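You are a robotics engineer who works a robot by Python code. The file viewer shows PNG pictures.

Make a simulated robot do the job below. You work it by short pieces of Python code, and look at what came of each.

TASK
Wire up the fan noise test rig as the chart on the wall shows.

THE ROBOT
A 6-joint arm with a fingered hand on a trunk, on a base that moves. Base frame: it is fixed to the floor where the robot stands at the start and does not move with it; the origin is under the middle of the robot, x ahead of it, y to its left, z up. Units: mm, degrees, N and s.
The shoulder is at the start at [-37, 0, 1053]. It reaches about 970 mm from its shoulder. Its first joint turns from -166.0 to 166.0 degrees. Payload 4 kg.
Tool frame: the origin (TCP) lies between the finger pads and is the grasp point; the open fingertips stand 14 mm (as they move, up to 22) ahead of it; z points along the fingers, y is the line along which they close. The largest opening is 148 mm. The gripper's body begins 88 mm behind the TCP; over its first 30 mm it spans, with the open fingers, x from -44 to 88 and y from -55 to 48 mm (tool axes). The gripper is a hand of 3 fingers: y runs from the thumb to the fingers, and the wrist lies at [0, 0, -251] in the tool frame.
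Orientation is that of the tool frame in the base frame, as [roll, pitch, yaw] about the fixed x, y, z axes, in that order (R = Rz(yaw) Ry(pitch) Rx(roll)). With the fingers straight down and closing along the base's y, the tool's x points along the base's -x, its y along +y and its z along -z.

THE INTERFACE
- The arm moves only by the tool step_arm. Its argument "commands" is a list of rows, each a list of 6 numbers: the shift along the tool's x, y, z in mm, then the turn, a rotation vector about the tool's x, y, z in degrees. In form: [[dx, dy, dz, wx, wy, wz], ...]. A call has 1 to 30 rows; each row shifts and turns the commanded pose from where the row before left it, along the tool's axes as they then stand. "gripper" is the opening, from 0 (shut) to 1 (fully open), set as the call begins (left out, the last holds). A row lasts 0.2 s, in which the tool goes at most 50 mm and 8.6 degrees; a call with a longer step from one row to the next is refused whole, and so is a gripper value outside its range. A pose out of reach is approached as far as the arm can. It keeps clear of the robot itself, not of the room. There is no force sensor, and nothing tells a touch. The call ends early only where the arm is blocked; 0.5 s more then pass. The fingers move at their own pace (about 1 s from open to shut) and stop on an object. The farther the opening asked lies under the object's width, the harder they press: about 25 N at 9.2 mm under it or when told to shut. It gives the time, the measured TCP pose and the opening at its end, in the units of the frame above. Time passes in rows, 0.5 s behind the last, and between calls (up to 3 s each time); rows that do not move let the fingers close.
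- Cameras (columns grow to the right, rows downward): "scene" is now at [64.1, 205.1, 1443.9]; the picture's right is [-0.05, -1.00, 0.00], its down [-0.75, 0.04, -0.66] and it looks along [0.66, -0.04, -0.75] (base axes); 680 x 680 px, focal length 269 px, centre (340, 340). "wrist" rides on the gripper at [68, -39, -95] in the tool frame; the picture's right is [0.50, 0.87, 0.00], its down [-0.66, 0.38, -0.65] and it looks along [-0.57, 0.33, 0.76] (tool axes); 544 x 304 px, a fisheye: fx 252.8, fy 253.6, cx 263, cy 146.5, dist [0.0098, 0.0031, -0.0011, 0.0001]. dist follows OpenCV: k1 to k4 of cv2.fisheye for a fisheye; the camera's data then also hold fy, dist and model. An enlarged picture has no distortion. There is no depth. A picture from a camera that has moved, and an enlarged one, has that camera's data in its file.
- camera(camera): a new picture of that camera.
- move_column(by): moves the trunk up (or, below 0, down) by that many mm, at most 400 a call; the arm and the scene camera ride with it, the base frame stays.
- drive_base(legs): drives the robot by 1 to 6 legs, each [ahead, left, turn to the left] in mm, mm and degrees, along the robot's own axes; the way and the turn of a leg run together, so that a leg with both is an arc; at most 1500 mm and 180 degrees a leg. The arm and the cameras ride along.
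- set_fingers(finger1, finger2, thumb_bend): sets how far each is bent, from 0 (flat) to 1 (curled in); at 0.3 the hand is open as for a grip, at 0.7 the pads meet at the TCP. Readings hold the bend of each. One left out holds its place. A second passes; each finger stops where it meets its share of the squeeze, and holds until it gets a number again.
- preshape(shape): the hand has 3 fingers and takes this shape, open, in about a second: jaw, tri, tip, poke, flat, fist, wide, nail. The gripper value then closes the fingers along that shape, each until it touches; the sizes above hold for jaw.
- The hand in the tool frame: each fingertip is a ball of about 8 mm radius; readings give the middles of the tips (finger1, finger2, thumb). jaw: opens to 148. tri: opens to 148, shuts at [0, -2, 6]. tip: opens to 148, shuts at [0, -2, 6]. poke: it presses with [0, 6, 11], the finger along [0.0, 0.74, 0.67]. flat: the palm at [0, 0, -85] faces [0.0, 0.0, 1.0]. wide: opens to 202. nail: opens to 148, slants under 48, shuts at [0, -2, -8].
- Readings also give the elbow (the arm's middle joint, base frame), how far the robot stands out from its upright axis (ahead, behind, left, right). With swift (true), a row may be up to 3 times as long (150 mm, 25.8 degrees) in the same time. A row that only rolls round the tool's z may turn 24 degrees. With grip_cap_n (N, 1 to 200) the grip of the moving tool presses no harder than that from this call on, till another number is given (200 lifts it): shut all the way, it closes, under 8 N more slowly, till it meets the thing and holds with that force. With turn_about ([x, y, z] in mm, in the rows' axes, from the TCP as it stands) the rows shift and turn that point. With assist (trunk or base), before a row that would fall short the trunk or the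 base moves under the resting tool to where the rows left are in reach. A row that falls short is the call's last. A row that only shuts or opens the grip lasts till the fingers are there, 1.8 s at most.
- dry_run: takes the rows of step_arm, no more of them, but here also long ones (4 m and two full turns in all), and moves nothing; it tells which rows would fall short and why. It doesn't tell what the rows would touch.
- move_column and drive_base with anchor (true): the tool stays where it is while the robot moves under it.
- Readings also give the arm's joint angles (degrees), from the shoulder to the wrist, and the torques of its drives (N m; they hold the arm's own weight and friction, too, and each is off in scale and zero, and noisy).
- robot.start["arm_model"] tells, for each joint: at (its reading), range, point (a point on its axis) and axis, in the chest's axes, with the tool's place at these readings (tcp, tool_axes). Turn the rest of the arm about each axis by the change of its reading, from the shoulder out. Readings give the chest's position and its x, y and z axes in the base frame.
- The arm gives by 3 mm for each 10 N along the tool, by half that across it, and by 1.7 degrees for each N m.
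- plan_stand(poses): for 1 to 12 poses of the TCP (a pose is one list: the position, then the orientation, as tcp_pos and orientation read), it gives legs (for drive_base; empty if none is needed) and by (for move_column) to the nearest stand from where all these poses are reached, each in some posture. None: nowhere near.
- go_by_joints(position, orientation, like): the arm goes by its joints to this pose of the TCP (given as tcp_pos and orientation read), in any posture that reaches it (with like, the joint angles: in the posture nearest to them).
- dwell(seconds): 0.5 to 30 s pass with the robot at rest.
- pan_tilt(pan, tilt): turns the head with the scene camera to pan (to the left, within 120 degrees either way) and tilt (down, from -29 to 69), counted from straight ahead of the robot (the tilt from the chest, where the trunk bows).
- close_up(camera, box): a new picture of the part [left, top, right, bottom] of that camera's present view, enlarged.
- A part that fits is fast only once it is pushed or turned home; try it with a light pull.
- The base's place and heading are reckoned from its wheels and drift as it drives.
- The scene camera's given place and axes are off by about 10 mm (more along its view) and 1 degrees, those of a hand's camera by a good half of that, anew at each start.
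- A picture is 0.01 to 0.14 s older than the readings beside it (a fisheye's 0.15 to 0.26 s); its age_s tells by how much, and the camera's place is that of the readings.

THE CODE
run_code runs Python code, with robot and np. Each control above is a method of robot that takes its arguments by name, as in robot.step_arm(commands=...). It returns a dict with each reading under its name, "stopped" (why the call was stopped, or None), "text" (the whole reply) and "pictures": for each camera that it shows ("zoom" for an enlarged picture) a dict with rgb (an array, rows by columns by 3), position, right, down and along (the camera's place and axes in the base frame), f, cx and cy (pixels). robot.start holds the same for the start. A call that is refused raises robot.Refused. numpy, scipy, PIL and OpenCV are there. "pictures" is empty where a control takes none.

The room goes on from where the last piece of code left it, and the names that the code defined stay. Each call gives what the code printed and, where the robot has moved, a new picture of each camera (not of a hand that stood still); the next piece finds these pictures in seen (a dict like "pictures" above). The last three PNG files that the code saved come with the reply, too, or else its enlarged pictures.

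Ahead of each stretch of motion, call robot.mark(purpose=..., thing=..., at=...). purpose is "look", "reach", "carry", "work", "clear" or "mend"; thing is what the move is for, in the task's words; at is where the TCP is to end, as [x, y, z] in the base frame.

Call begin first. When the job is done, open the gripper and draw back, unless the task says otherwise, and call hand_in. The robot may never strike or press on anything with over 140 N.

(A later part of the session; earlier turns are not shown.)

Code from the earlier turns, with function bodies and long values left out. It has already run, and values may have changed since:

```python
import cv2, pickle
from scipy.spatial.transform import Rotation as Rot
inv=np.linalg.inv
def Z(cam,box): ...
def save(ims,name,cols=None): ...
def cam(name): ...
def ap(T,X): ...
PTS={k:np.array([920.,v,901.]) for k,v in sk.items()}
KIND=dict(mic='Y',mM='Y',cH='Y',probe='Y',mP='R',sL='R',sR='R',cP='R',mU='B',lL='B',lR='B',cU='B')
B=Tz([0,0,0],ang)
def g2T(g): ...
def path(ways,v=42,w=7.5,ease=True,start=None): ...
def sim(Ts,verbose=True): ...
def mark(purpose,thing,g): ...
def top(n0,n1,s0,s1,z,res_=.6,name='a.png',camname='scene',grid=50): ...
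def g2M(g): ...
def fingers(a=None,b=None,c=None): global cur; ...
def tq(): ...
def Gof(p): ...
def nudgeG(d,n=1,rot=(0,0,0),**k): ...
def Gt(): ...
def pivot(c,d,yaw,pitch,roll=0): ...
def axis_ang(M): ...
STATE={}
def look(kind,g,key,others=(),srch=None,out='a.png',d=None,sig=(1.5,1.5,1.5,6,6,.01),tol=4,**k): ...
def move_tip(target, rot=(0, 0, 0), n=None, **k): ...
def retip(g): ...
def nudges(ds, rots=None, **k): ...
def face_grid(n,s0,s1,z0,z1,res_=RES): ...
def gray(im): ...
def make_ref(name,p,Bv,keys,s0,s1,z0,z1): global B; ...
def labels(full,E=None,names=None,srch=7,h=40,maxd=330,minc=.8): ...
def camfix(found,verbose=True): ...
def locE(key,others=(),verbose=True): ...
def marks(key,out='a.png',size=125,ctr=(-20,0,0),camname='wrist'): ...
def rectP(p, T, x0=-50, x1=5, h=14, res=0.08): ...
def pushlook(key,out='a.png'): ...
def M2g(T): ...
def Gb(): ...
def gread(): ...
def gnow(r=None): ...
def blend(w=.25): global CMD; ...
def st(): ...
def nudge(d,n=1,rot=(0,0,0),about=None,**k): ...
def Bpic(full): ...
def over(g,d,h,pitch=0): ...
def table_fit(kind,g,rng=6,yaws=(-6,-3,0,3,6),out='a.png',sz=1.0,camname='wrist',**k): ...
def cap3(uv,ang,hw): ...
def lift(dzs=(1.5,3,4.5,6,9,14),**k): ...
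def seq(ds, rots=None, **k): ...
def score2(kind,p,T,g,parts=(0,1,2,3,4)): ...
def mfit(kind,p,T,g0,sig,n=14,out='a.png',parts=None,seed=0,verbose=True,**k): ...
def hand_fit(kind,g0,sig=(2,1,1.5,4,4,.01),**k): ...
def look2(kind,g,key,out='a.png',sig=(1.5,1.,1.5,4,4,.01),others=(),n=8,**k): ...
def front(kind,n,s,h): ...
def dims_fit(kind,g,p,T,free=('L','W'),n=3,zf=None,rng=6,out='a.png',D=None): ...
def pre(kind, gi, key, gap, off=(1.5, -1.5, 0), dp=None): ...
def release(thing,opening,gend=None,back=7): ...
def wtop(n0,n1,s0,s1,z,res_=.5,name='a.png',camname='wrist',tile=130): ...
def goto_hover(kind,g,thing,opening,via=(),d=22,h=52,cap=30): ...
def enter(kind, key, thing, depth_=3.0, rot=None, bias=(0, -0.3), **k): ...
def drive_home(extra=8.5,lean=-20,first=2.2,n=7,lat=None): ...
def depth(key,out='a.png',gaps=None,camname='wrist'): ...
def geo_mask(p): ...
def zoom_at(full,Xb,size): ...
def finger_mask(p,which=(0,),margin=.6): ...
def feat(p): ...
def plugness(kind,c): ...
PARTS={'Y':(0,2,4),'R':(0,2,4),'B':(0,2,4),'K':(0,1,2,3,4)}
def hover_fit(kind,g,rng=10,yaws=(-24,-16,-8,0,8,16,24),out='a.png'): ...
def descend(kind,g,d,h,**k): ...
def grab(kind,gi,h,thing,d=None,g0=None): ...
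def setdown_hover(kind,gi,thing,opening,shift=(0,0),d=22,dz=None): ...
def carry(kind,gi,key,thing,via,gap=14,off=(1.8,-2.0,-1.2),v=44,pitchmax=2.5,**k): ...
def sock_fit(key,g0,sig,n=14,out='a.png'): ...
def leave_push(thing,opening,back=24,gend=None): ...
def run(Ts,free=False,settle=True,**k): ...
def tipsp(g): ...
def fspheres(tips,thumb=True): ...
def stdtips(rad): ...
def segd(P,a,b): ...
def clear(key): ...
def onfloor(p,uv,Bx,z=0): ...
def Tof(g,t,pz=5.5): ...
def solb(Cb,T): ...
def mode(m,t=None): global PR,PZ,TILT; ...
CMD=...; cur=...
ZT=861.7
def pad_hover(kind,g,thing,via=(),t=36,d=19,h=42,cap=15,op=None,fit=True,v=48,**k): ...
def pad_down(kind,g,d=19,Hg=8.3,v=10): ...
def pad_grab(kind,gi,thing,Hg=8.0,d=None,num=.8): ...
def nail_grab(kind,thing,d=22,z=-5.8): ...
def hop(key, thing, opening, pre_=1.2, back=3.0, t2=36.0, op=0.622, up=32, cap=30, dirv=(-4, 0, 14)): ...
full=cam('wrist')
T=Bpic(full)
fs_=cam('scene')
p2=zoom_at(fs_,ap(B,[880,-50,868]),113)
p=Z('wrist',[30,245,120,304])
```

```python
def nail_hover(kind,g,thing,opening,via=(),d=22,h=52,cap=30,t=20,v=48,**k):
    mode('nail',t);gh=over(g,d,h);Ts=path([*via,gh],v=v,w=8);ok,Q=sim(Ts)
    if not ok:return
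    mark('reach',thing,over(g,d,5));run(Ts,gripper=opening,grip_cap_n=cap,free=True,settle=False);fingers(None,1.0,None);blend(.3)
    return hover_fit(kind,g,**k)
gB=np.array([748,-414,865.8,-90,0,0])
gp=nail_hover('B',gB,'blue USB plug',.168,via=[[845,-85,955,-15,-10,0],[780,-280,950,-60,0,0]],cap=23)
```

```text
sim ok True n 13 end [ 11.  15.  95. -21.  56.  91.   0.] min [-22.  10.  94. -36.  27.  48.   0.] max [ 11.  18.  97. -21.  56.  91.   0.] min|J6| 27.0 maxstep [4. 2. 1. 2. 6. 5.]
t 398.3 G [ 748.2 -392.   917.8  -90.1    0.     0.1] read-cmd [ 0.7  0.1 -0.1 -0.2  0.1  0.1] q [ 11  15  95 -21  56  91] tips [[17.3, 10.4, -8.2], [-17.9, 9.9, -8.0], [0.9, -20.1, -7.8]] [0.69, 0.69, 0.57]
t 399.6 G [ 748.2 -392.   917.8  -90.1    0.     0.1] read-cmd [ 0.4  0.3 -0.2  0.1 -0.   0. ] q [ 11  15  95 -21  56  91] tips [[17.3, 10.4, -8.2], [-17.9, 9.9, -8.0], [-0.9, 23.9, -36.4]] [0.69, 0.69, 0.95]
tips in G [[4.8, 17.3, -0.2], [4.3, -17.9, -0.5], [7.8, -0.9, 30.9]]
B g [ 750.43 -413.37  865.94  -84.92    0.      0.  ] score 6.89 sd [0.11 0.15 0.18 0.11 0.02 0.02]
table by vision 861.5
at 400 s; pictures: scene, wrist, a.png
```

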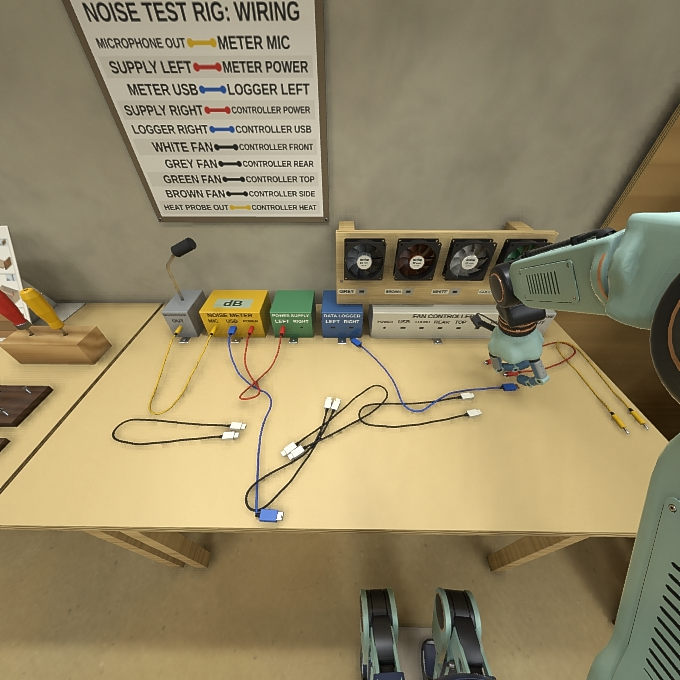

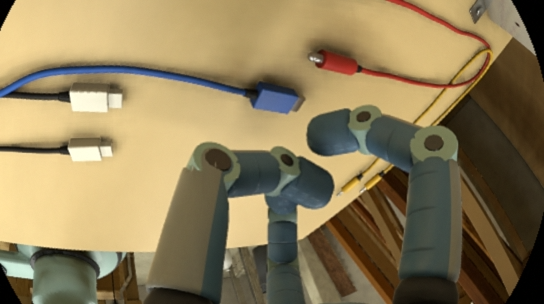

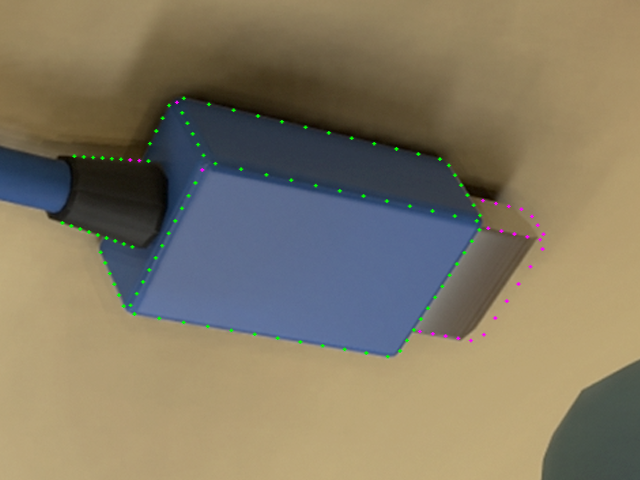

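```python
def trim(kind,gi,h,d=None,tol=.7):
    for _ in range(2):
        ym=ap(inv(Gt()),np.array(cur['fingertips']))[:2,1].mean()*.5
        dv=np.array([0 if d is None else (gi[0]-d)*(abs(gi[0]-d)>1.5),gi[1]-gi[0]*np.sin(np.radians(gi[3]))-ym,gi[2]+h])
        if np.abs(dv[1:]).max()<tol and dv[0]==0:break
        nudgeG(dv);tq();gi=hand_fit(kind,gi-np.r_[dv,0,0,0],sig=(1.5,1.5,1.5,1.5,.01,.01),n=6,parts=PARTS[kind])
    return gi
gi=descend('B',gp,24,6.8);print(ap(inv(Gt()),np.array(cur['fingertips'])).round(1).tolist())
```

```text
t 401.5 G [ 748.3 -389.5  872.7  -84.9    0.     0. ] read-cmd [ 0.6  1.5 -0.3 -0.1  0.1  0.1] q [ 10  18  99 -23  48  90] tips [[17.3, 10.4, -8.2], [-17.9, 9.9, -8.0], [-0.6, 28.0, -38.6]] [0.69, 0.69, 1.0]
tq [  0.72 -17.73  -6.58  -0.22   0.     0.06]
B g [24.53  0.02 -7.09  0.08  0.    0.  ] score 4.74 sd [0.25 0.23 0.19 0.21 0.02 0.02]
[[4.8, 17.3, -0.2], [4.3, -17.9, -0.5], [10.9, -0.6, 34.4]]
at 401 s; pictures: scene, wrist, a.png
```

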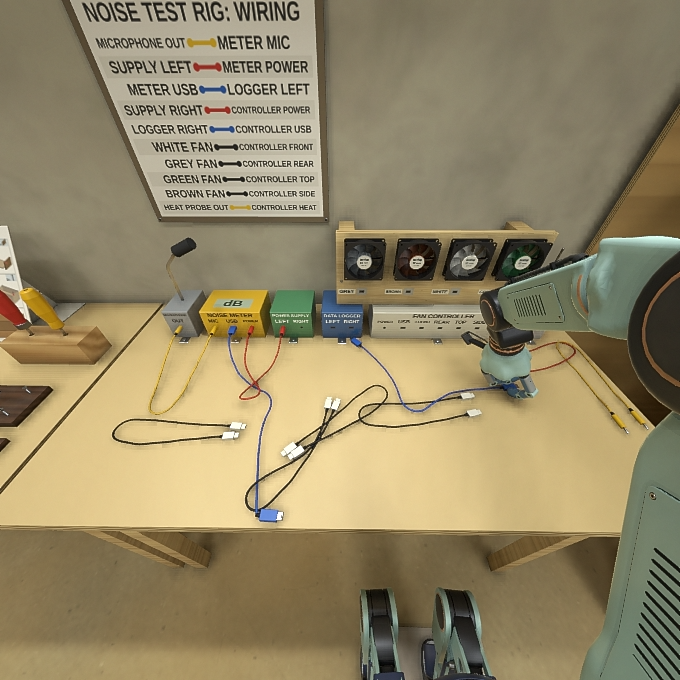

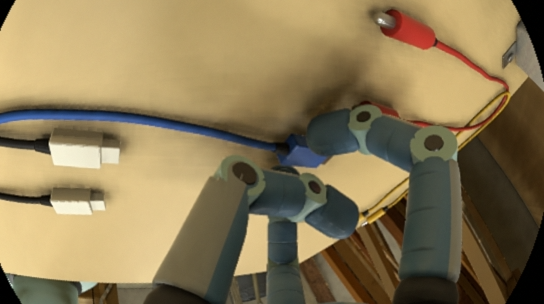

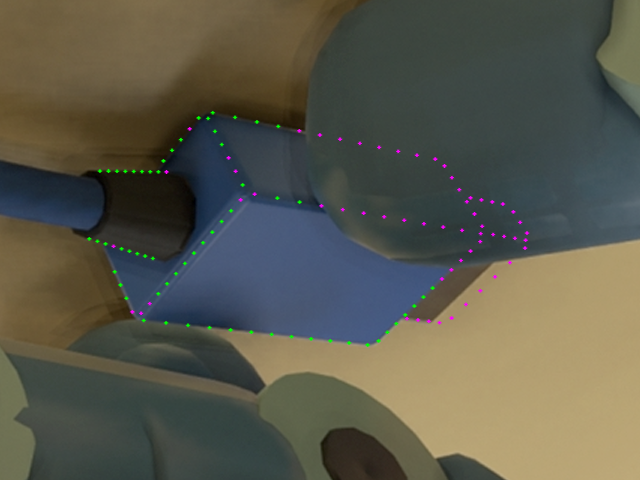

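```python
nudgeG([0,0,-.9],settle=False)
gi=nail_grab('B','blue USB plug',d=24.5)
```

```text
t 402.2 G [ 748.3 -389.5  871.8  -84.9    0.     0. ] read-cmd [ 1.4 -0.1 -0.2 -0.1  0.1  0.1] q [ 10  18  99 -23  48  90] tips [[17.3, 10.4, -8.2], [-17.9, 9.9, -8.0], [0.4, 28.2, -39.9]] [0.69, 0.69, 1.0]
t 403.3 G [ 748.3 -389.5  871.8  -84.9    0.     0. ] read-cmd [ 1.4  0.1  0.  -0.1 -0.1 -0. ] q [ 10  18  99 -23  48  90] tips [[13.6, 3.9, -8.1], [-15.4, 4.3, -8.4], [0.3, 28.9, -39.4]] [0.72, 0.71, 1.0]
tips in G [[-1.3, 13.6, -2.5], [-1.1, -15.4, -2.1], [11.5, 0.3, 35.5]]
tq [  0.8  -17.48  -6.42  -0.23   0.     0.06]
t 404.6 G [ 748.3 -389.5  887.8  -84.9    0.     0. ] read-cmd [-0.1 -0.2 -0.3 -0.2  0.   0.1] q [ 10  16  99 -23  50  89] tips [[13.6, 3.9, -8.1], [-15.4, 4.3, -8.4], [0.4, 27.9, -38.0]] [0.72, 0.71, 1.0]
tq [  0.63 -17.15  -7.05  -0.29   0.03   0.07]
[[-1.3, 13.6, -2.5], [-1.1, -15.4, -2.1], [11.0, 0.4, 33.8]]
B g [21.25 -0.31 -7.36  1.67 -1.24  4.96] score 5.79 sd [0.53 0.44 0.37 0.35 0.46 0.88]
tips in plug [[-22.0, 15.0, 4.1], [-22.6, -13.9, 7.0]]
at 405 s; pictures: scene, wrist, a.png
```

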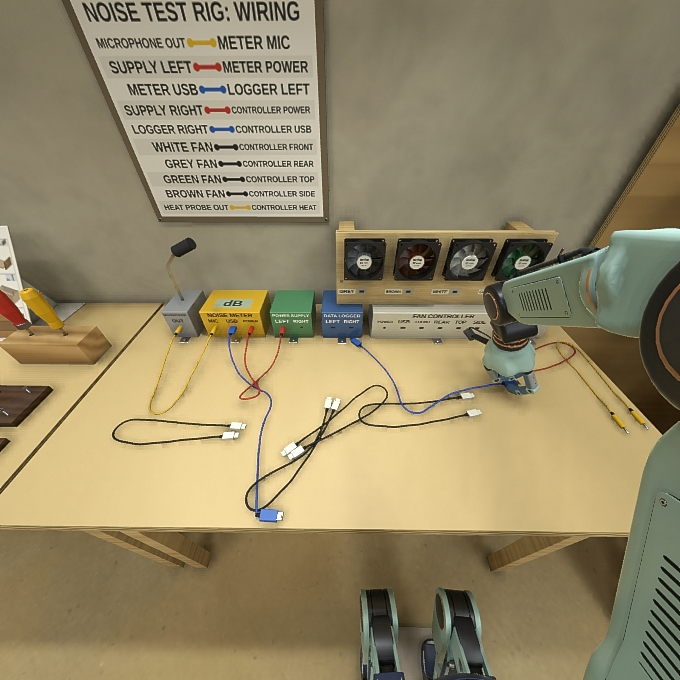

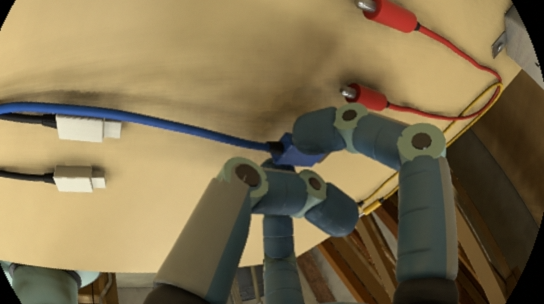

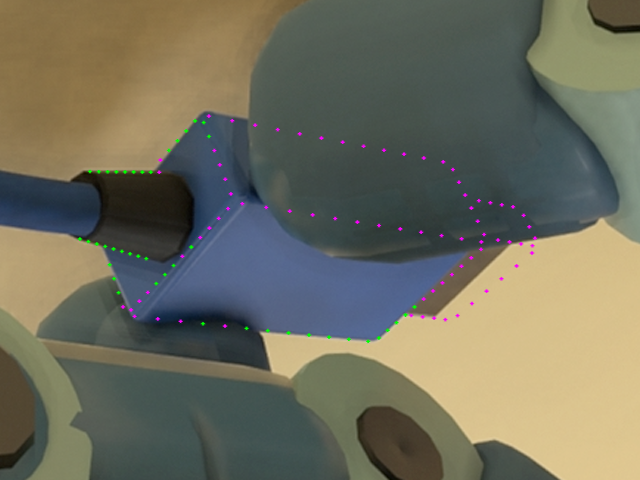

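```python
gw=[600,-465,985,-60,0,0];mark('mend','blue USB lead',gw)
Ts=path([[720,-410,945,-78,0,0],gw],v=34,w=8);ok,Q=sim(Ts)
if ok:run(Ts,free=True);top(560,930,-450,30,ZT+4,.5,'a.png')
```

```text
sim ok True n 8 end [ 33.  -9. 119.  -4.  43.  30.   0.] min [ 10.  -9.  99. -23.  43.  30.   0.] max [ 33.  16. 119.  -4.  52.  89.   0.] min|J6| 43.0 maxstep [ 5.  4.  4.  4.  2. 10.]
t 406.9 G [ 600.  -464.8  985.3  -60.    -0.    -0. ] read-cmd [ 0.1  0.7  0.9 -0.1 -0.1 -0.1] q [ 33  -9 119  -5  43  32] tips [[13.6, 3.9, -8.1], [-15.1, 3.5, -8.1], [0.4, 27.9, -38.0]] [0.72, 0.71, 1.0]
px->n=930-0.5*y, s=30-0.5*x
at 407 s; pictures: scene, wrist, a.png
```

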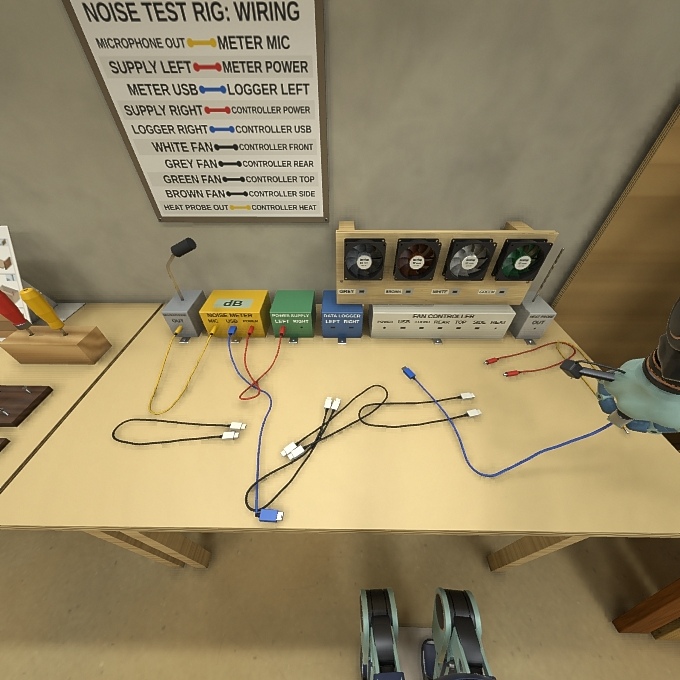

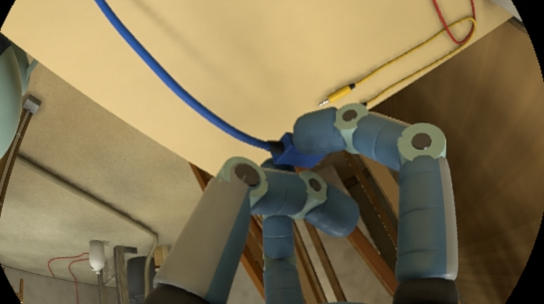

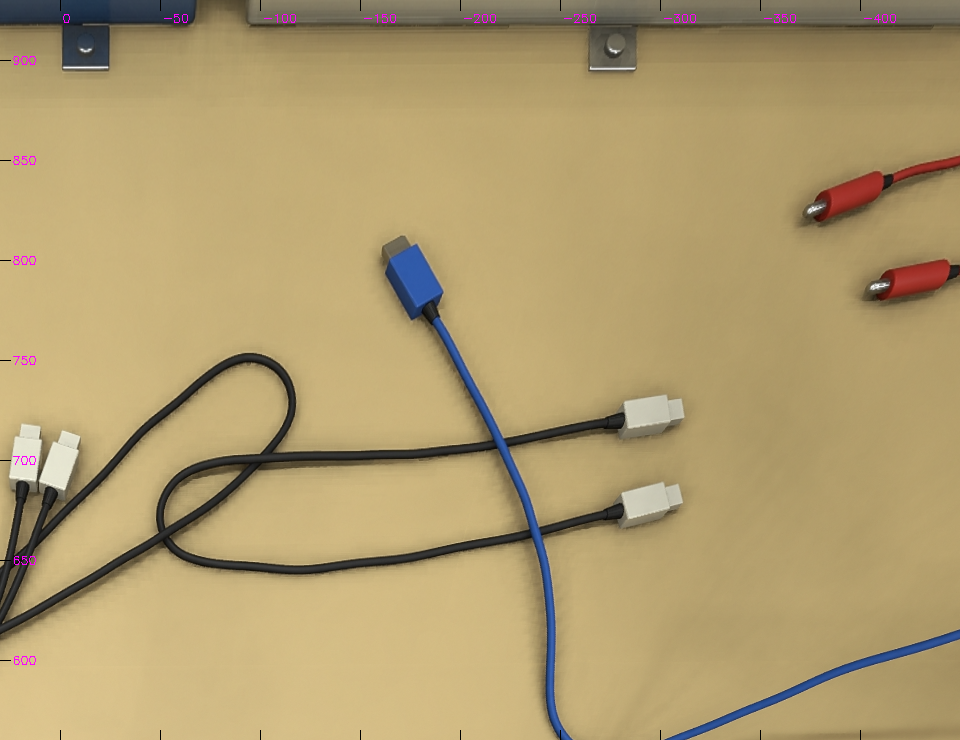

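```python
gi=hand_fit('B',gi,sig=(1.5,1.5,1.5,5,6,4),parts=PARTS['B'],n=8,out=None)
gi=carry('B',gi,'lR','blue USB plug',[[640,-260,1010,-30,0,0],[750,-70,990,5,0,0]],gap=6,off=(1.5,-.3,1.),v=42);print(tipsp(gi))
```

```text
B g [21.95 -1.09 -7.07  0.75 -3.46  4.03] score 5.75 sd [0.52 0.43 0.36 0.35 0.49 0.97]
sim ok True n 16 end [-21.  28.  74. -18.  52.  29.   0.] min [-23. -18.  74. -19.  43.  22.   0.] max [ 33.  28. 123.  -4.  52.  37.   0.] min|J6| 43.0 maxstep [7. 7. 8. 3. 2. 5.]
t 410.7 G [881.5 -34.2 908.8  -1.    2.5  -4.1] read-cmd [-0.2  1.8  0.4  0.1 -0.   0.1] q [-21  28  74 -18  52  29] tips [[13.6, 3.9, -8.1], [-15.1, 3.5, -8.1], [0.4, 27.9, -38.0]] [0.72, 0.71, 1.0]
tq [ -1.46 -21.37  -7.25  -0.21  -0.29   0.11]
camfix ['lR'] + 17 [ 2.27  0.88 -0.01 -0.06  0.01 -0.24] sd [0.25 0.18 0.36] res [0.7 3.1] out 0
B g [20.97  0.07 -5.32  0.58 -5.92  3.25] score 5.57 sd [0.41 0.35 0.27 0.31 0.41 0.77]
tip-socket [-8.24  3.69  1.09] plug ypr [-0.2 -3.4 -0.9] G [-37.    4.5   6.8] vis-cmd [ 1.4  1.6 -0.1] pinch in plug [-22.1  -0.3   5.1]
[[-21.7, 14.0, 4.3], [-22.4, -14.6, 5.9]]
at 411 s; pictures: scene, wrist, a.png
```

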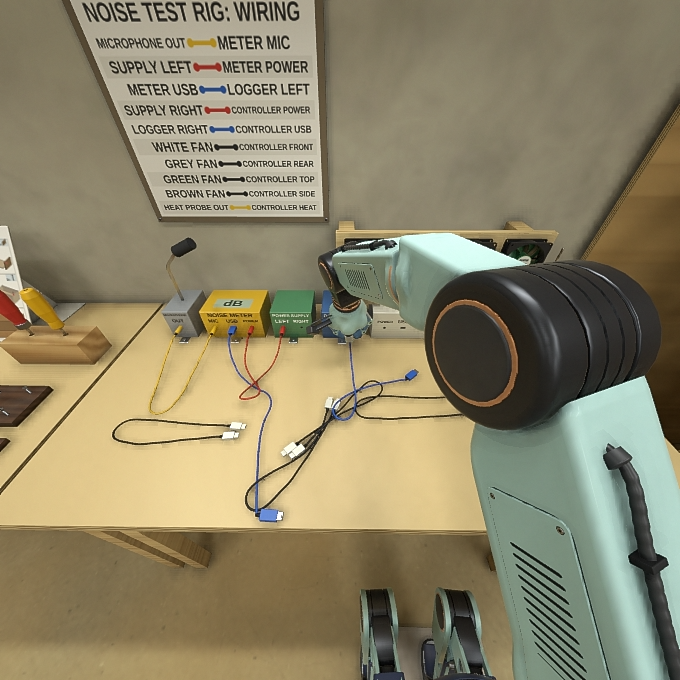

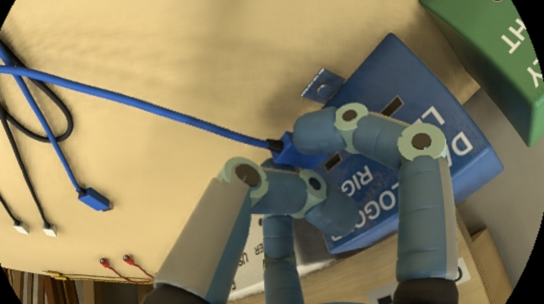

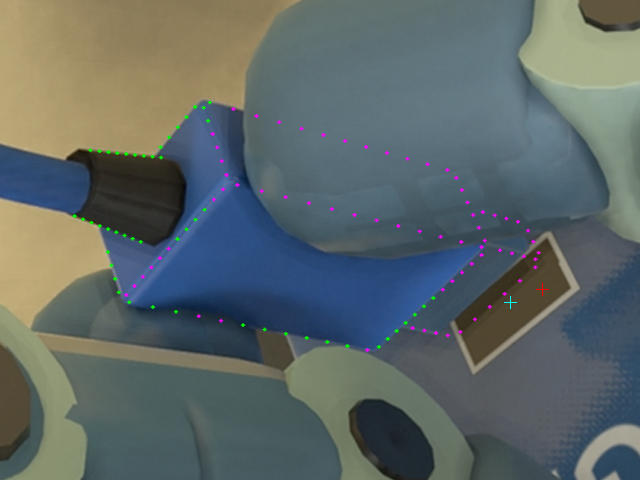

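```python
def align(key,thing,x=-2.8,tol=(.9,.7),nmax=3,pitch=None,bias=(0,0),**k):
    kind=KIND[key];g=STATE['g']
    for i in range(nmax):
        e=STATE['ang'];t=STATE['tip']-np.r_[0,bias]
        if t[0]>x-2.5 and abs(t[1])<tol[0] and abs(t[2])<tol[1] and (kind in'YR' or abs(e[2])<3.5) and abs(e[0])<4:break
        rot=np.array([-e[2] if kind in'BK' else 0,0 if pitch is None else pitch-e[1],-e[0]]);rot[np.abs(rot)<1.5]=0
        mark('carry',thing,gnow()+np.r_[x-t[0],-t[1:],0,0,0])
        move_tip([x,*bias],rot,n=2 if np.linalg.norm(t-[x,0,0])>5 else 1)
        g=look2(kind,g,key,sig=(1,.7,.8,2,2.5,.01 if kind in'YR' else 1.5),n=5,parts=PARTS[kind],**k)
    tq();return g
gi=align('lR','blue USB plug')
```

```text
move [ 5.44 -3.69 -1.09]
t 411.5 G [887.  -37.8 907.7  -1.    2.5  -4.1] read-cmd [-0.2  1.7  0.   0.1 -0.   0.1] q [-21  29  73 -17  53  28] tips [[13.6, 3.9, -8.1], [-15.1, 3.5, -8.1], [0.4, 27.9, -38.0]] [0.72, 0.71, 1.0]
camfix [] + 13 [ 2.39  0.62  0.16  0.04 -0.01 -0.04] sd [0.29 0.24 0.39] res [0.5 1.3] out 0
B g [21.02  0.01 -5.26  0.68 -6.24  3.6 ] score 5.84 sd [0.39 0.33 0.27 0.31 0.4  0.7 ]
tip-socket [-2.84 -0.69  0.61] plug ypr [ 0.1 -3.8 -0.4] G [-31.7   0.    6.2] vis-cmd [1.3 0.9 0.4] pinch in plug [-22.1  -0.2   5.1]
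tq [ -1.37 -21.5   -7.32  -0.22  -0.32   0.12]
at 412 s; pictures: scene, wrist, a.png
```

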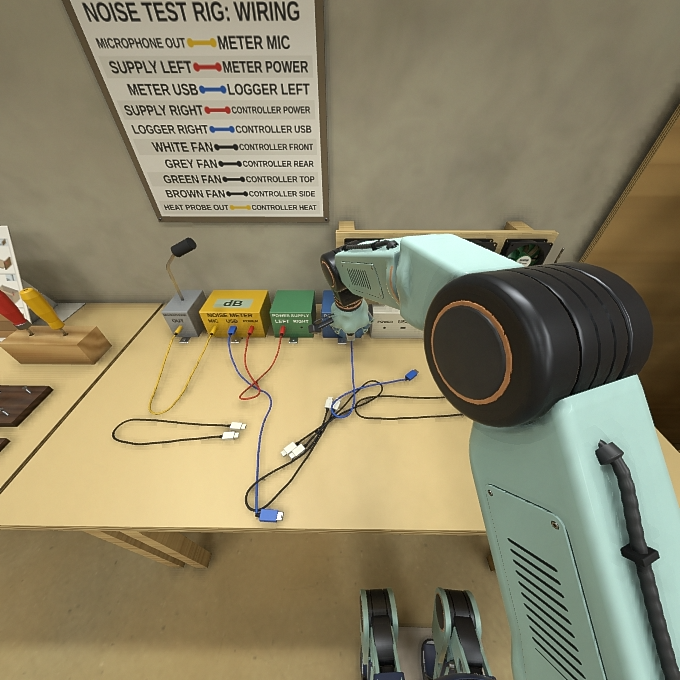

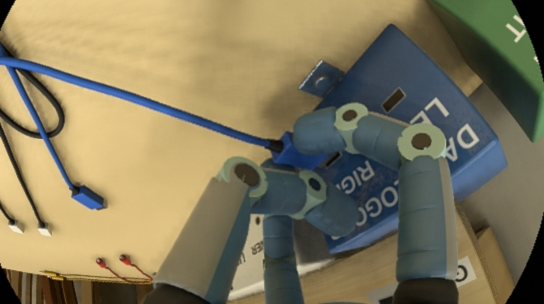

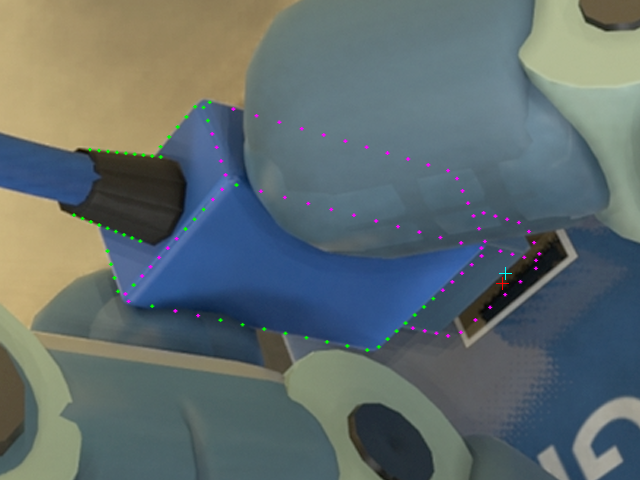

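```python
mark('work','blue USB plug',[905,-37,908,0,-12,0])
seq([[2,.3,-.2],[2.2,.2,0],[2.2,0,.4],[1.6,0,.5]]);tq()
gi=look2('B',gi+[-2,0,-.5,0,2,0],'lR',sig=(2,1.,1.2,3,4,2),n=12,parts=(0,2,4));print(tipsp(gi))
```

```text
t 412.8 G [895.  -37.3 908.4  -1.    2.5  -4.1] read-cmd [-1.1  1.8  0.6  0.1 -0.1 -0. ] q [-20  30  71 -17  54  28] tips [[13.9, 2.6, -8.2], [-14.8, 2.5, -8.7], [0.4, 27.9, -38.0]] [0.72, 0.72, 1.0]
tq [ -0.93 -21.57  -8.6   -0.52  -0.92   0.1 ]
camfix [] + 10 [ 1.64  0.67 -0.34  0.01  0.01 -0.23] sd [0.3  0.28 0.42] res [ 0.4 13. ] out 1
B g [18.25  0.11 -6.93 -1.19 -0.95  3.42] score 5.41 sd [0.37 0.32 0.28 0.29 0.34 0.68]
tip-socket [ 1.42 -0.41  0.51] plug ypr [-2.3  1.3 -0.7] G [-24.6   0.7   8.4] vis-cmd [0.4 1.  1.8] pinch in plug [-20.9  -0.7   4.7]
[[-21.0, 13.6, 3.6], [-20.7, -15.0, 5.8]]
at 413 s; pictures: scene, wrist, a.png
```

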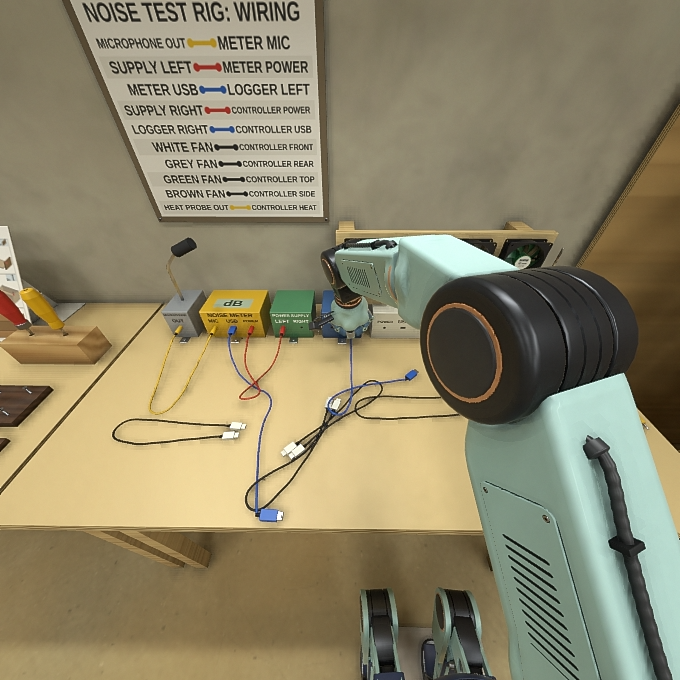

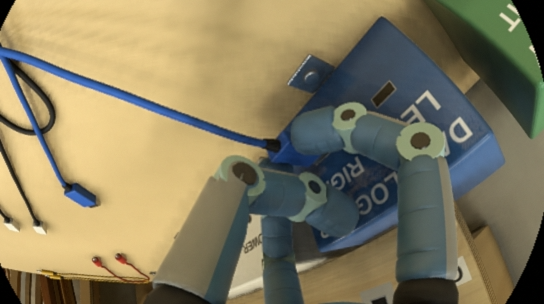

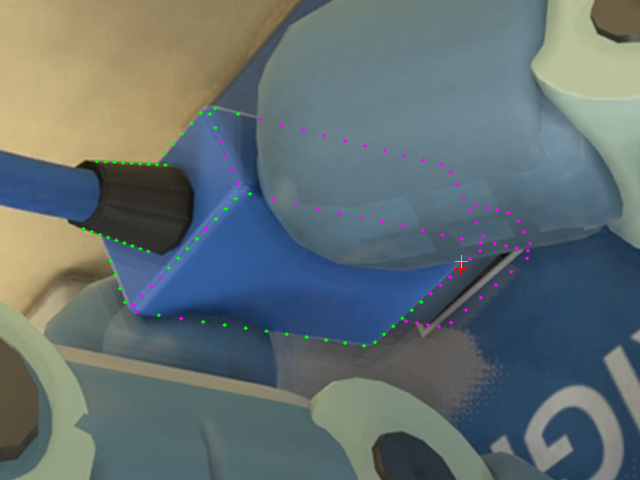

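```python
def rock(key,amp,ncyc,adv,lean=0,dz=0,ax=2):
    # turn about the socket's mouth to and fro while advancing; lean turns about the pinch
    offv=STATE['GB'][:3,3]-Gb()[:3,3];S=PTS[key]-offv;T0=Gb();Ts=[CMD.copy()];n=4*ncyc
    tp=ap(inv(Gt()),np.array(cur['fingertips']))[:2].mean(0)+[2,0,-5];Pp=ap(T0,tp)
    for i in range(1,n+1):
        f=i/n;fl=min(1,i/3)*.5+f*.5;E1=np.eye(4);E1[:3,:3]=Rot.from_rotvec(np.radians([0,lean*fl,0])).as_matrix();E1[:3,3]=Pp-E1[:3,:3]@Pp+[adv*f,0,dz*f]
        rv=np.zeros(3);rv[ax]=amp*np.sin(i*np.pi/2);E2=np.eye(4);E2[:3,:3]=Rot.from_rotvec(np.radians(rv)).as_matrix();E2[:3,3]=S-E2[:3,:3]@S
        Ts.append(B@E2@E1@T0@inv(Gt()))
    if sim(Ts)[0]:run(Ts);tq()
rock('lR',5.5,2,4.5,lean=-9,dz=-.8)
gi=look2('B',gi+[-2,0,-2,0,9,0],'lR',sig=(2.5,1.,1.5,3,4,2),n=14,parts=(0,2,4));print(tipsp(gi))
```

```text
sim ok True n 8 end [-21.  26.  81. -26.  41.  37.   0.] min [-22.  26.  71. -28.  41.  22.   0.] max [-20.  30.  81. -16.  54.  44.   0.] min|J6| 41.0 maxstep [ 1.  2.  4.  5.  5. 10.]
t 415.4 G [898.3 -37.3 907.7  -1.   -6.5  -3.9] read-cmd [-2.4  0.3  0.4 -0.  -0.1  0.1] q [-21  26  81 -26  41  37] tips [[14.0, 2.9, -9.2], [-14.6, 1.8, -8.3], [0.4, 27.9, -38.0]] [0.73, 0.72, 1.0]
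tq [  0.21 -21.44  -8.98  -0.69  -1.02   0.12]
camfix [] + 14 [ 2.84  1.01  0.47  0.08  0.09 -0.44] sd [0.31 0.31 0.37] res [0.8 1.5] out 0
B g [15.27  1.66 -8.9   3.47  5.26  3.62] score 4.95 sd [0.4  0.38 0.35 0.34 0.32 0.69]
tip-socket [1.88 0.03 0.48] plug ypr [ 1.6 -1.1 -0.7] G [-22.4  -0.8   7.5] vis-cmd [-0.7 -0.5  1.7] pinch in plug [-18.9  -0.5   4.8]
[[-17.7, 13.7, 4.6], [-20.0, -14.8, 5.0]]
at 415 s; pictures: scene, wrist, a.png
```

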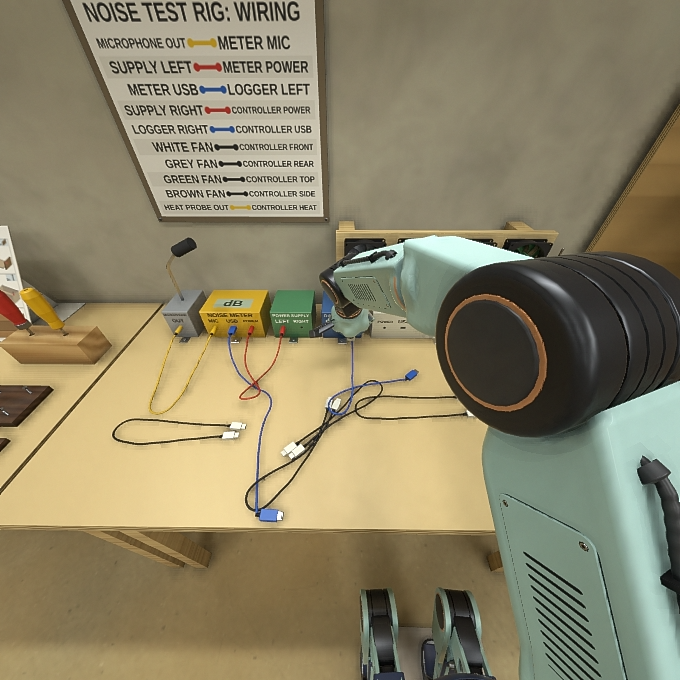

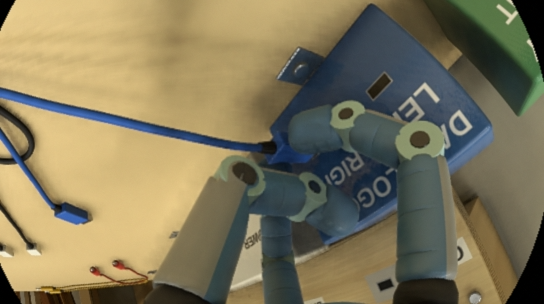

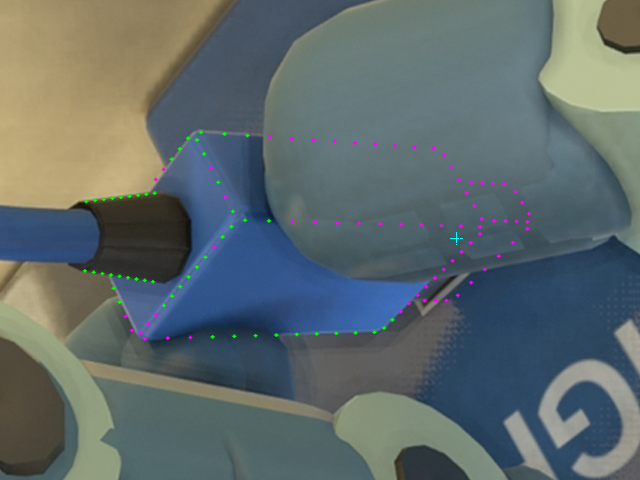

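```python
seq([[2.2,.3,0],[2.2,.3,0],[2.2,0,0]],[(0,-2,0),(0,-2,0),(0,-2,0)]);tq()
gi=look2('B',gi+[-4,0,-1,-2,6,0],'lR',sig=(2.5,1.,1.5,3,4,2),n=14,parts=(0,2,4));print(tipsp(gi))
```

```text
t 416.5 G [904.9 -36.7 907.7  -1.  -12.5  -3.8] read-cmd [-2.1  0.4 -0.4  0.1  0.1  0. ] q [-22  25  86 -36  34  47] tips [[14.0, 2.9, -9.2], [-14.6, 1.8, -7.6], [0.4, 27.9, -38.0]] [0.73, 0.72, 1.0]
tq [ -0.23 -20.7   -9.17  -0.74  -1.     0.11]
camfix [] + 8 [2.5  0.11 1.17 0.07 0.08 0.02] sd [0.36 0.36 0.38] res [0.6 0.9] out 0
B g [ 9.19  0.84 -9.31  3.88  3.75  5.02] score 5.06 sd [0.37 0.3  0.31 0.35 0.28 0.59]
tip-socket [2.71 0.28 0.45] plug ypr [ 2.7 -8.5  0.4] G [-16.3  -0.1   6.4] vis-cmd [-1.2 -0.4  0.6] pinch in plug [-12.5   0.2   5.8]
[[-11.4, 14.5, 5.5], [-13.7, -14.1, 6.0]]
at 417 s; pictures: scene, wrist, a.png
```

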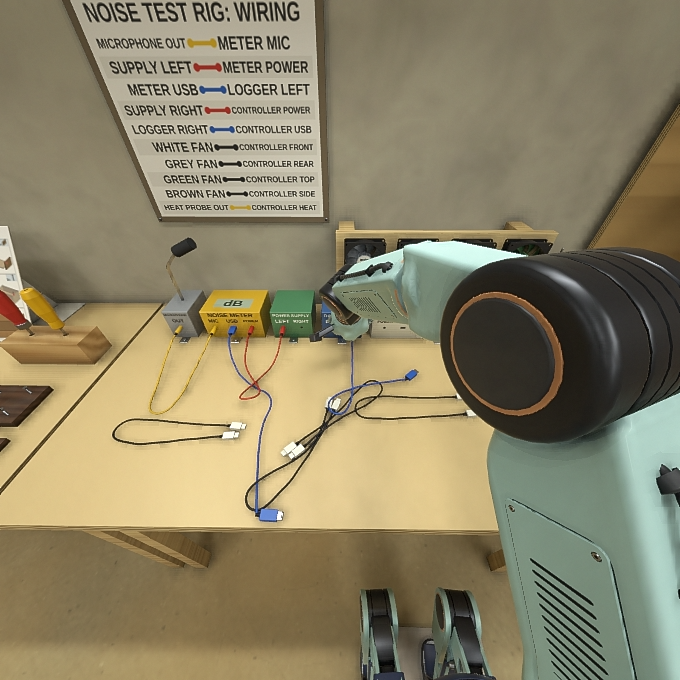

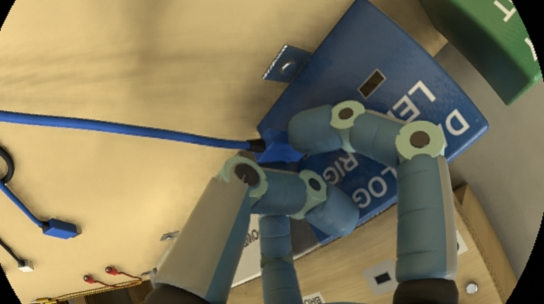

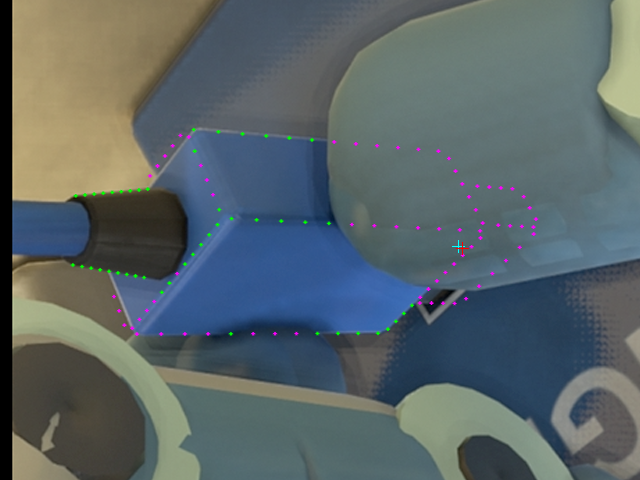

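```python
seq([[-3.5,0,.8]]);tq()
gi=look2('B',gi+[1.5,0,0,0,0,0],'lR',sig=(2,1.,1.2,3,4,2),n=14,parts=(0,2,4));print(tipsp(gi))
```

```text
t 417.2 G [901.4 -36.7 908.5  -1.  -12.5  -3.8] read-cmd [-1.2 -0.4  0.6 -0.  -0.1 -0.1] q [-22  24  86 -36  34  47] tips [[14.7, 4.0, -7.5], [-13.5, 3.7, -7.8], [0.4, 27.9, -38.0]] [0.72, 0.72, 1.0]
tq [ -0.25 -20.71  -8.63  -0.41  -0.33   0.03]
camfix [] + 10 [1.51 0.85 0.06 0.02 0.04 0.02] sd [0.34 0.36 0.36] res [0.6 0.9] out 0
B g [ 10.17   0.88 -10.14   3.82   6.47   4.54] score 5.07 sd [0.42 0.34 0.33 0.37 0.28 0.58]
tip-socket [3.02 0.14 0.4 ] plug ypr [ 2.4 -5.9 -0.1] G [-17.2  -0.2   7.3] vis-cmd [ 1.4 -0.4  0.7] pinch in plug [-12.1   0.9   5.8]
[[-11.0, 15.0, 4.7], [-13.2, -13.1, 6.9]]
at 417 s; pictures: scene, wrist, a.png
```

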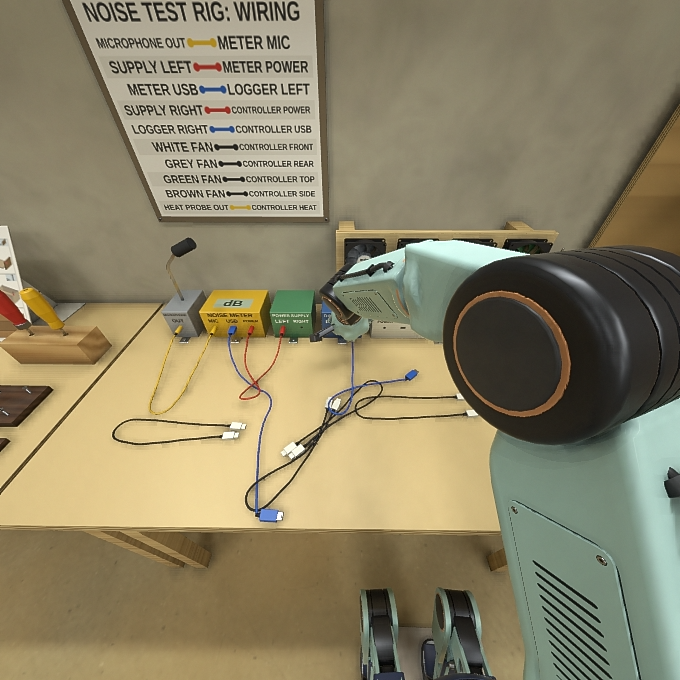

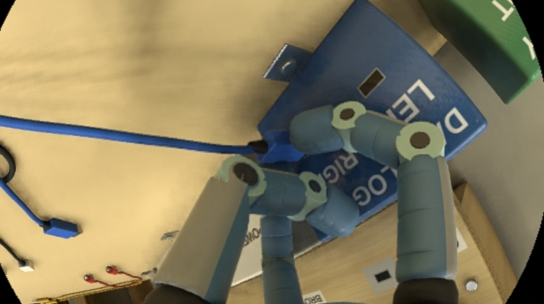

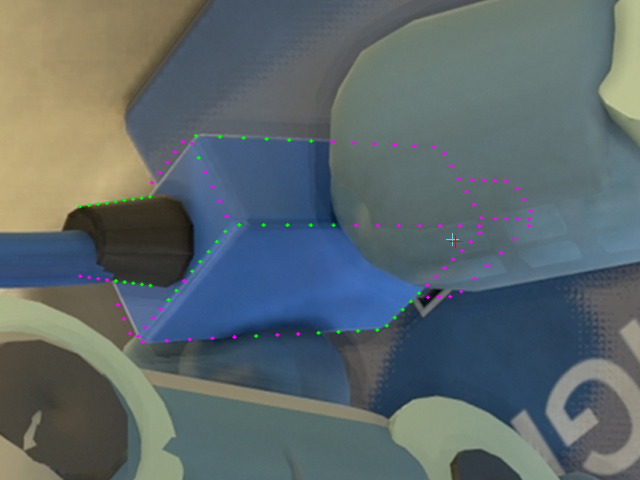

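```python
def hop(key,thing,opening,t2=36.,op=.622,up=20,cap=30,back=-34,dirv=(-6,0,16)):
    # open the nails, rise, then set the pad pinch above the parked plug
    g=gnow();T0=g2T(g+[-.5,0,.5,0,0,0]);T1=g2T(g+[*dirv,0,0,0]);offv=STATE['GB'][:3,3]-Gb()[:3,3]
    mode('pad',t2);g1=M2g(inv(B)@T1@Gt());gh=np.r_[PTS[key]+[back,0,up]-offv*[0,1,1],0,0,0];mark('reach',thing,gh+[10,0,-up,0,0,0])
    run([CMD,T0,T1]+path([gh],start=g1,v=16,w=7,ease=False)[1:],gripper=opening,grip_cap_n=cap,free=True,settle=False)
    fingers(op,1.0,op);blend(.3)
hop('lR','blue USB plug',.185)
gs=sock_fit('lR',[-6,0,-1.5,0,-12,0],(2,1.2,2,4,9,3),n=16)
```

```text
t 419.5 G [885.6 -36.2 920.8   0.    0.   -0. ] read-cmd [-1.1  1.1 -1.2  0.   0.1 -0.1] q [-22  18  95 -38  27  49] tips [[18.8, 11.3, -7.6], [-18.6, 11.4, -8.4], [-0.1, -22.2, -7.9]] [0.68, 0.68, 0.56]
t 420.8 G [885.6 -36.2 920.8   0.    0.   -0. ] read-cmd [-1.1  0.8 -1.1  0.   0.1 -0.1] q [-22  18  95 -37  27  49] tips [[15.7, 9.2, 2.9], [-17.2, 10.3, 2.7], [0.3, 25.7, -37.3]] [0.66, 0.65, 0.98]
tips in G [[1.1, 15.7, 4.0], [1.8, -17.2, 4.8], [-9.2, 0.3, 46.2]]
camfix [] + 25 [ 2.69  0.04  1.22  0.01  0.07 -0.03] sd [0.3  0.21 0.3 ] res [0.3 1.5] out 0
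B g [ -7.14   0.21  -1.95   0.86 -13.58  -2.61] score 7.54 sd [0.34 0.17 0.18 0.25 0.31 0.57]
pin end [1.9 0.3 0.2] tips [[-32.4, 16.7, 24.1], [-31.6, -16.2, 25.0]] in plug [[-18.2, 15.5, 31.9], [-17.7, -17.5, 31.2]]
at 421 s; pictures: scene, wrist, a.png
```

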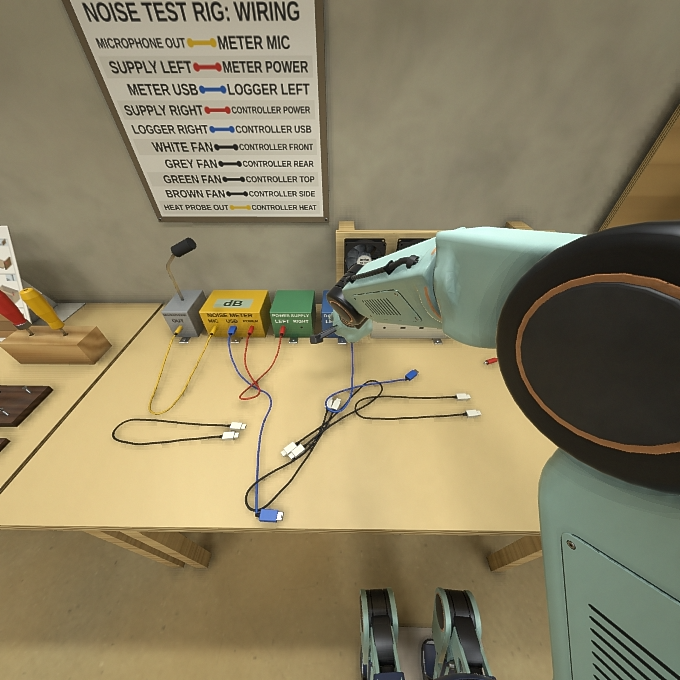

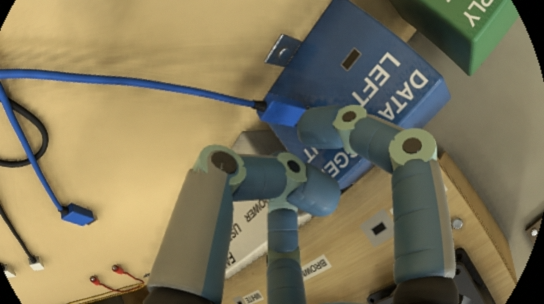

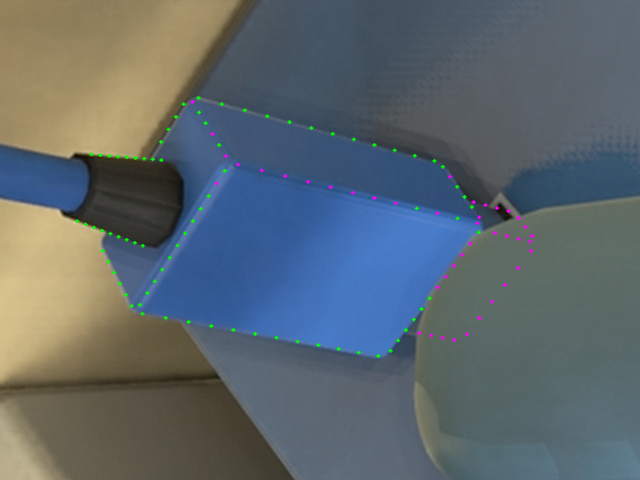

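```python
def offvis(key):
    full,E,fd=locE(key,verbose=False);return (E@inv(B)@Gof(full))[:3,3]-Gb()[:3,3]
def pad_around(key,gs,thing,d=21,z=0.,pit=None):
    kind=KIND[key];pit=min(0,gs[4]+8) if pit is None else pit
    c=ap(g2M(gs),[-d,0,z]);Gm=g2M([0,0,0,gs[3]*.7,pit,gs[5]*.7]);Gm[:3,3]=c-Gm[:3,:3]@[1.8,0,1.2]
    offv=offvis(key)-(gread()-gnow())[:3]*.5;g=M2g(Gm);g[:3]+=PTS[key]-offv
    Ts=path([g+[-2,0,13,0,0,0],g],v=10,w=5)
    if not sim(Ts)[0]:return
    mark('reach',thing,g);run(Ts);tq()
    return sock_fit(key,gs,(1.5,1.,1.5,3,4,3),n=8)
gs=pad_around('lR',gs,'blue USB plug')
```

```text
sim ok True n 5 end [-23.  20. 100. -66.  21.  76.   0.] min [-23.  18.  95. -66.  21.  49.   0.] max [-22.  20. 100. -38.  27.  76.   0.] min|J6| 21.0 maxstep [ 0.  1.  3. 13.  2. 12.]
t 422.3 G [889.2 -36.8 891.7   0.6  -5.6  -1.8] read-cmd [ 1.6  0.4  1.4 -0.1  0.1  0.1] q [-22  20 100 -64  21  75] tips [[19.5, 10.9, 5.7], [-19.8, 12.1, 5.8], [0.1, 28.7, -37.3]] [0.62, 0.62, 1.0]
tq [ -1.3  -18.67  -6.9   -0.17  -0.13   0.06]
camfix [] + 28 [ 2.35  1.41  0.03 -0.07  0.06 -0.05] sd [0.17 0.17 0.25] res [0.4 1.6] out 0
B g [ -7.43   0.3   -1.95   0.88 -13.97  -0.86] score 6.58 sd [0.41 0.25 0.1  0.28 0.21 0.4 ]
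pin end [1.6 0.4 0.3] tips [[-24.2, 18.5, -5.2], [-23.1, -20.7, -3.1]] in plug [[-16.8, 18.5, 1.1], [-15.8, -20.8, 2.4]]
at 422 s; pictures: scene, wrist, a.png
```

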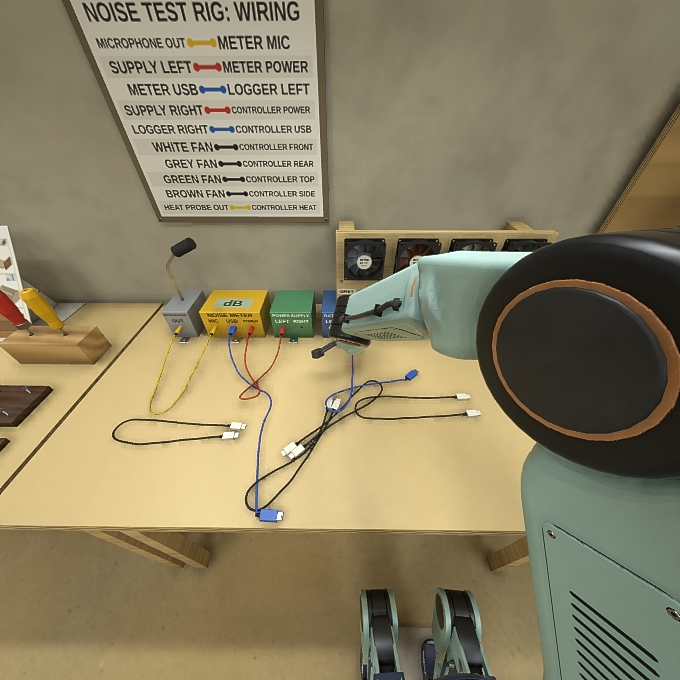

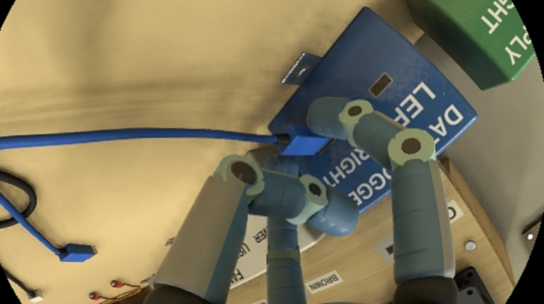

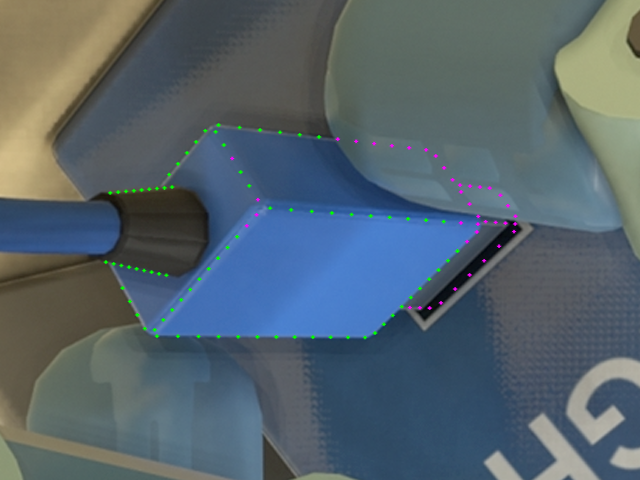

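```python
def pad_close(key,gs,num=.8):
    kind=KIND[key];offv=offvis(key);g0=M2g(inv(g2M(np.r_[gnow()[:3]+offv-PTS[key],gnow()[3:]]))@g2M(gs))+[-4.5,0,-2,0,3,0]
    fingers(num,None,num);run([CMD,CMD],settle=False);tq()
    g=look2(kind,g0,key,sig=(2.5,1.5,2.5,4,6,4),n=16,parts=PARTS[kind]);print(tipsp(g));return g
gi=pad_close('lR',gs)
```

```text
t 423.4 G [889.2 -36.8 891.7   0.6  -5.6  -1.8] read-cmd [ 1.7  0.3  1.6 -0.1  0.1  0.1] q [-22  20 100 -64  21  75] tips [[12.7, 1.9, 1.7], [-14.4, 3.4, 3.1], [-0.4, 27.6, -39.5]] [0.7, 0.68, 1.0]
tips in G [[-5.6, 12.7, 0.7], [-3.5, -14.4, 0.4], [-9.0, -0.4, 49.1]]
t 423.7 G [889.2 -36.8 891.7   0.6  -5.6  -1.8] read-cmd [ 1.7  0.3  1.6 -0.1  0.1  0.1] q [-22  20 100 -64  21  75] tips [[12.7, 1.9, 1.7], [-14.4, 3.4, 3.1], [1.3, 28.5, -40.1]] [0.7, 0.68, 1.0]
tq [ -1.21 -18.17  -7.07  -0.2   -0.15   0.04]
camfix [] + 27 [ 2.42  1.72  0.15 -0.06  0.04 -0.06] sd [0.17 0.18 0.27] res [0.4 1.1] out 0
B g [15.87  0.69  0.77  3.88 -5.53  3.14] score 5.1 sd [0.66 0.47 0.32 0.44 0.37 0.69]
tip-socket [-4.23  0.63 -3.47] plug ypr [  4.5 -10.9   0.7] G [-27.9  -0.8  -7.3] vis-cmd [ 2.9 -1.   2.9] pinch in plug [-20.4  -0.1   1.8]
[[-20.5, 13.5, 1.1], [-20.3, -13.6, 2.4]]
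at 424 s; pictures: scene, wrist, a.png
```

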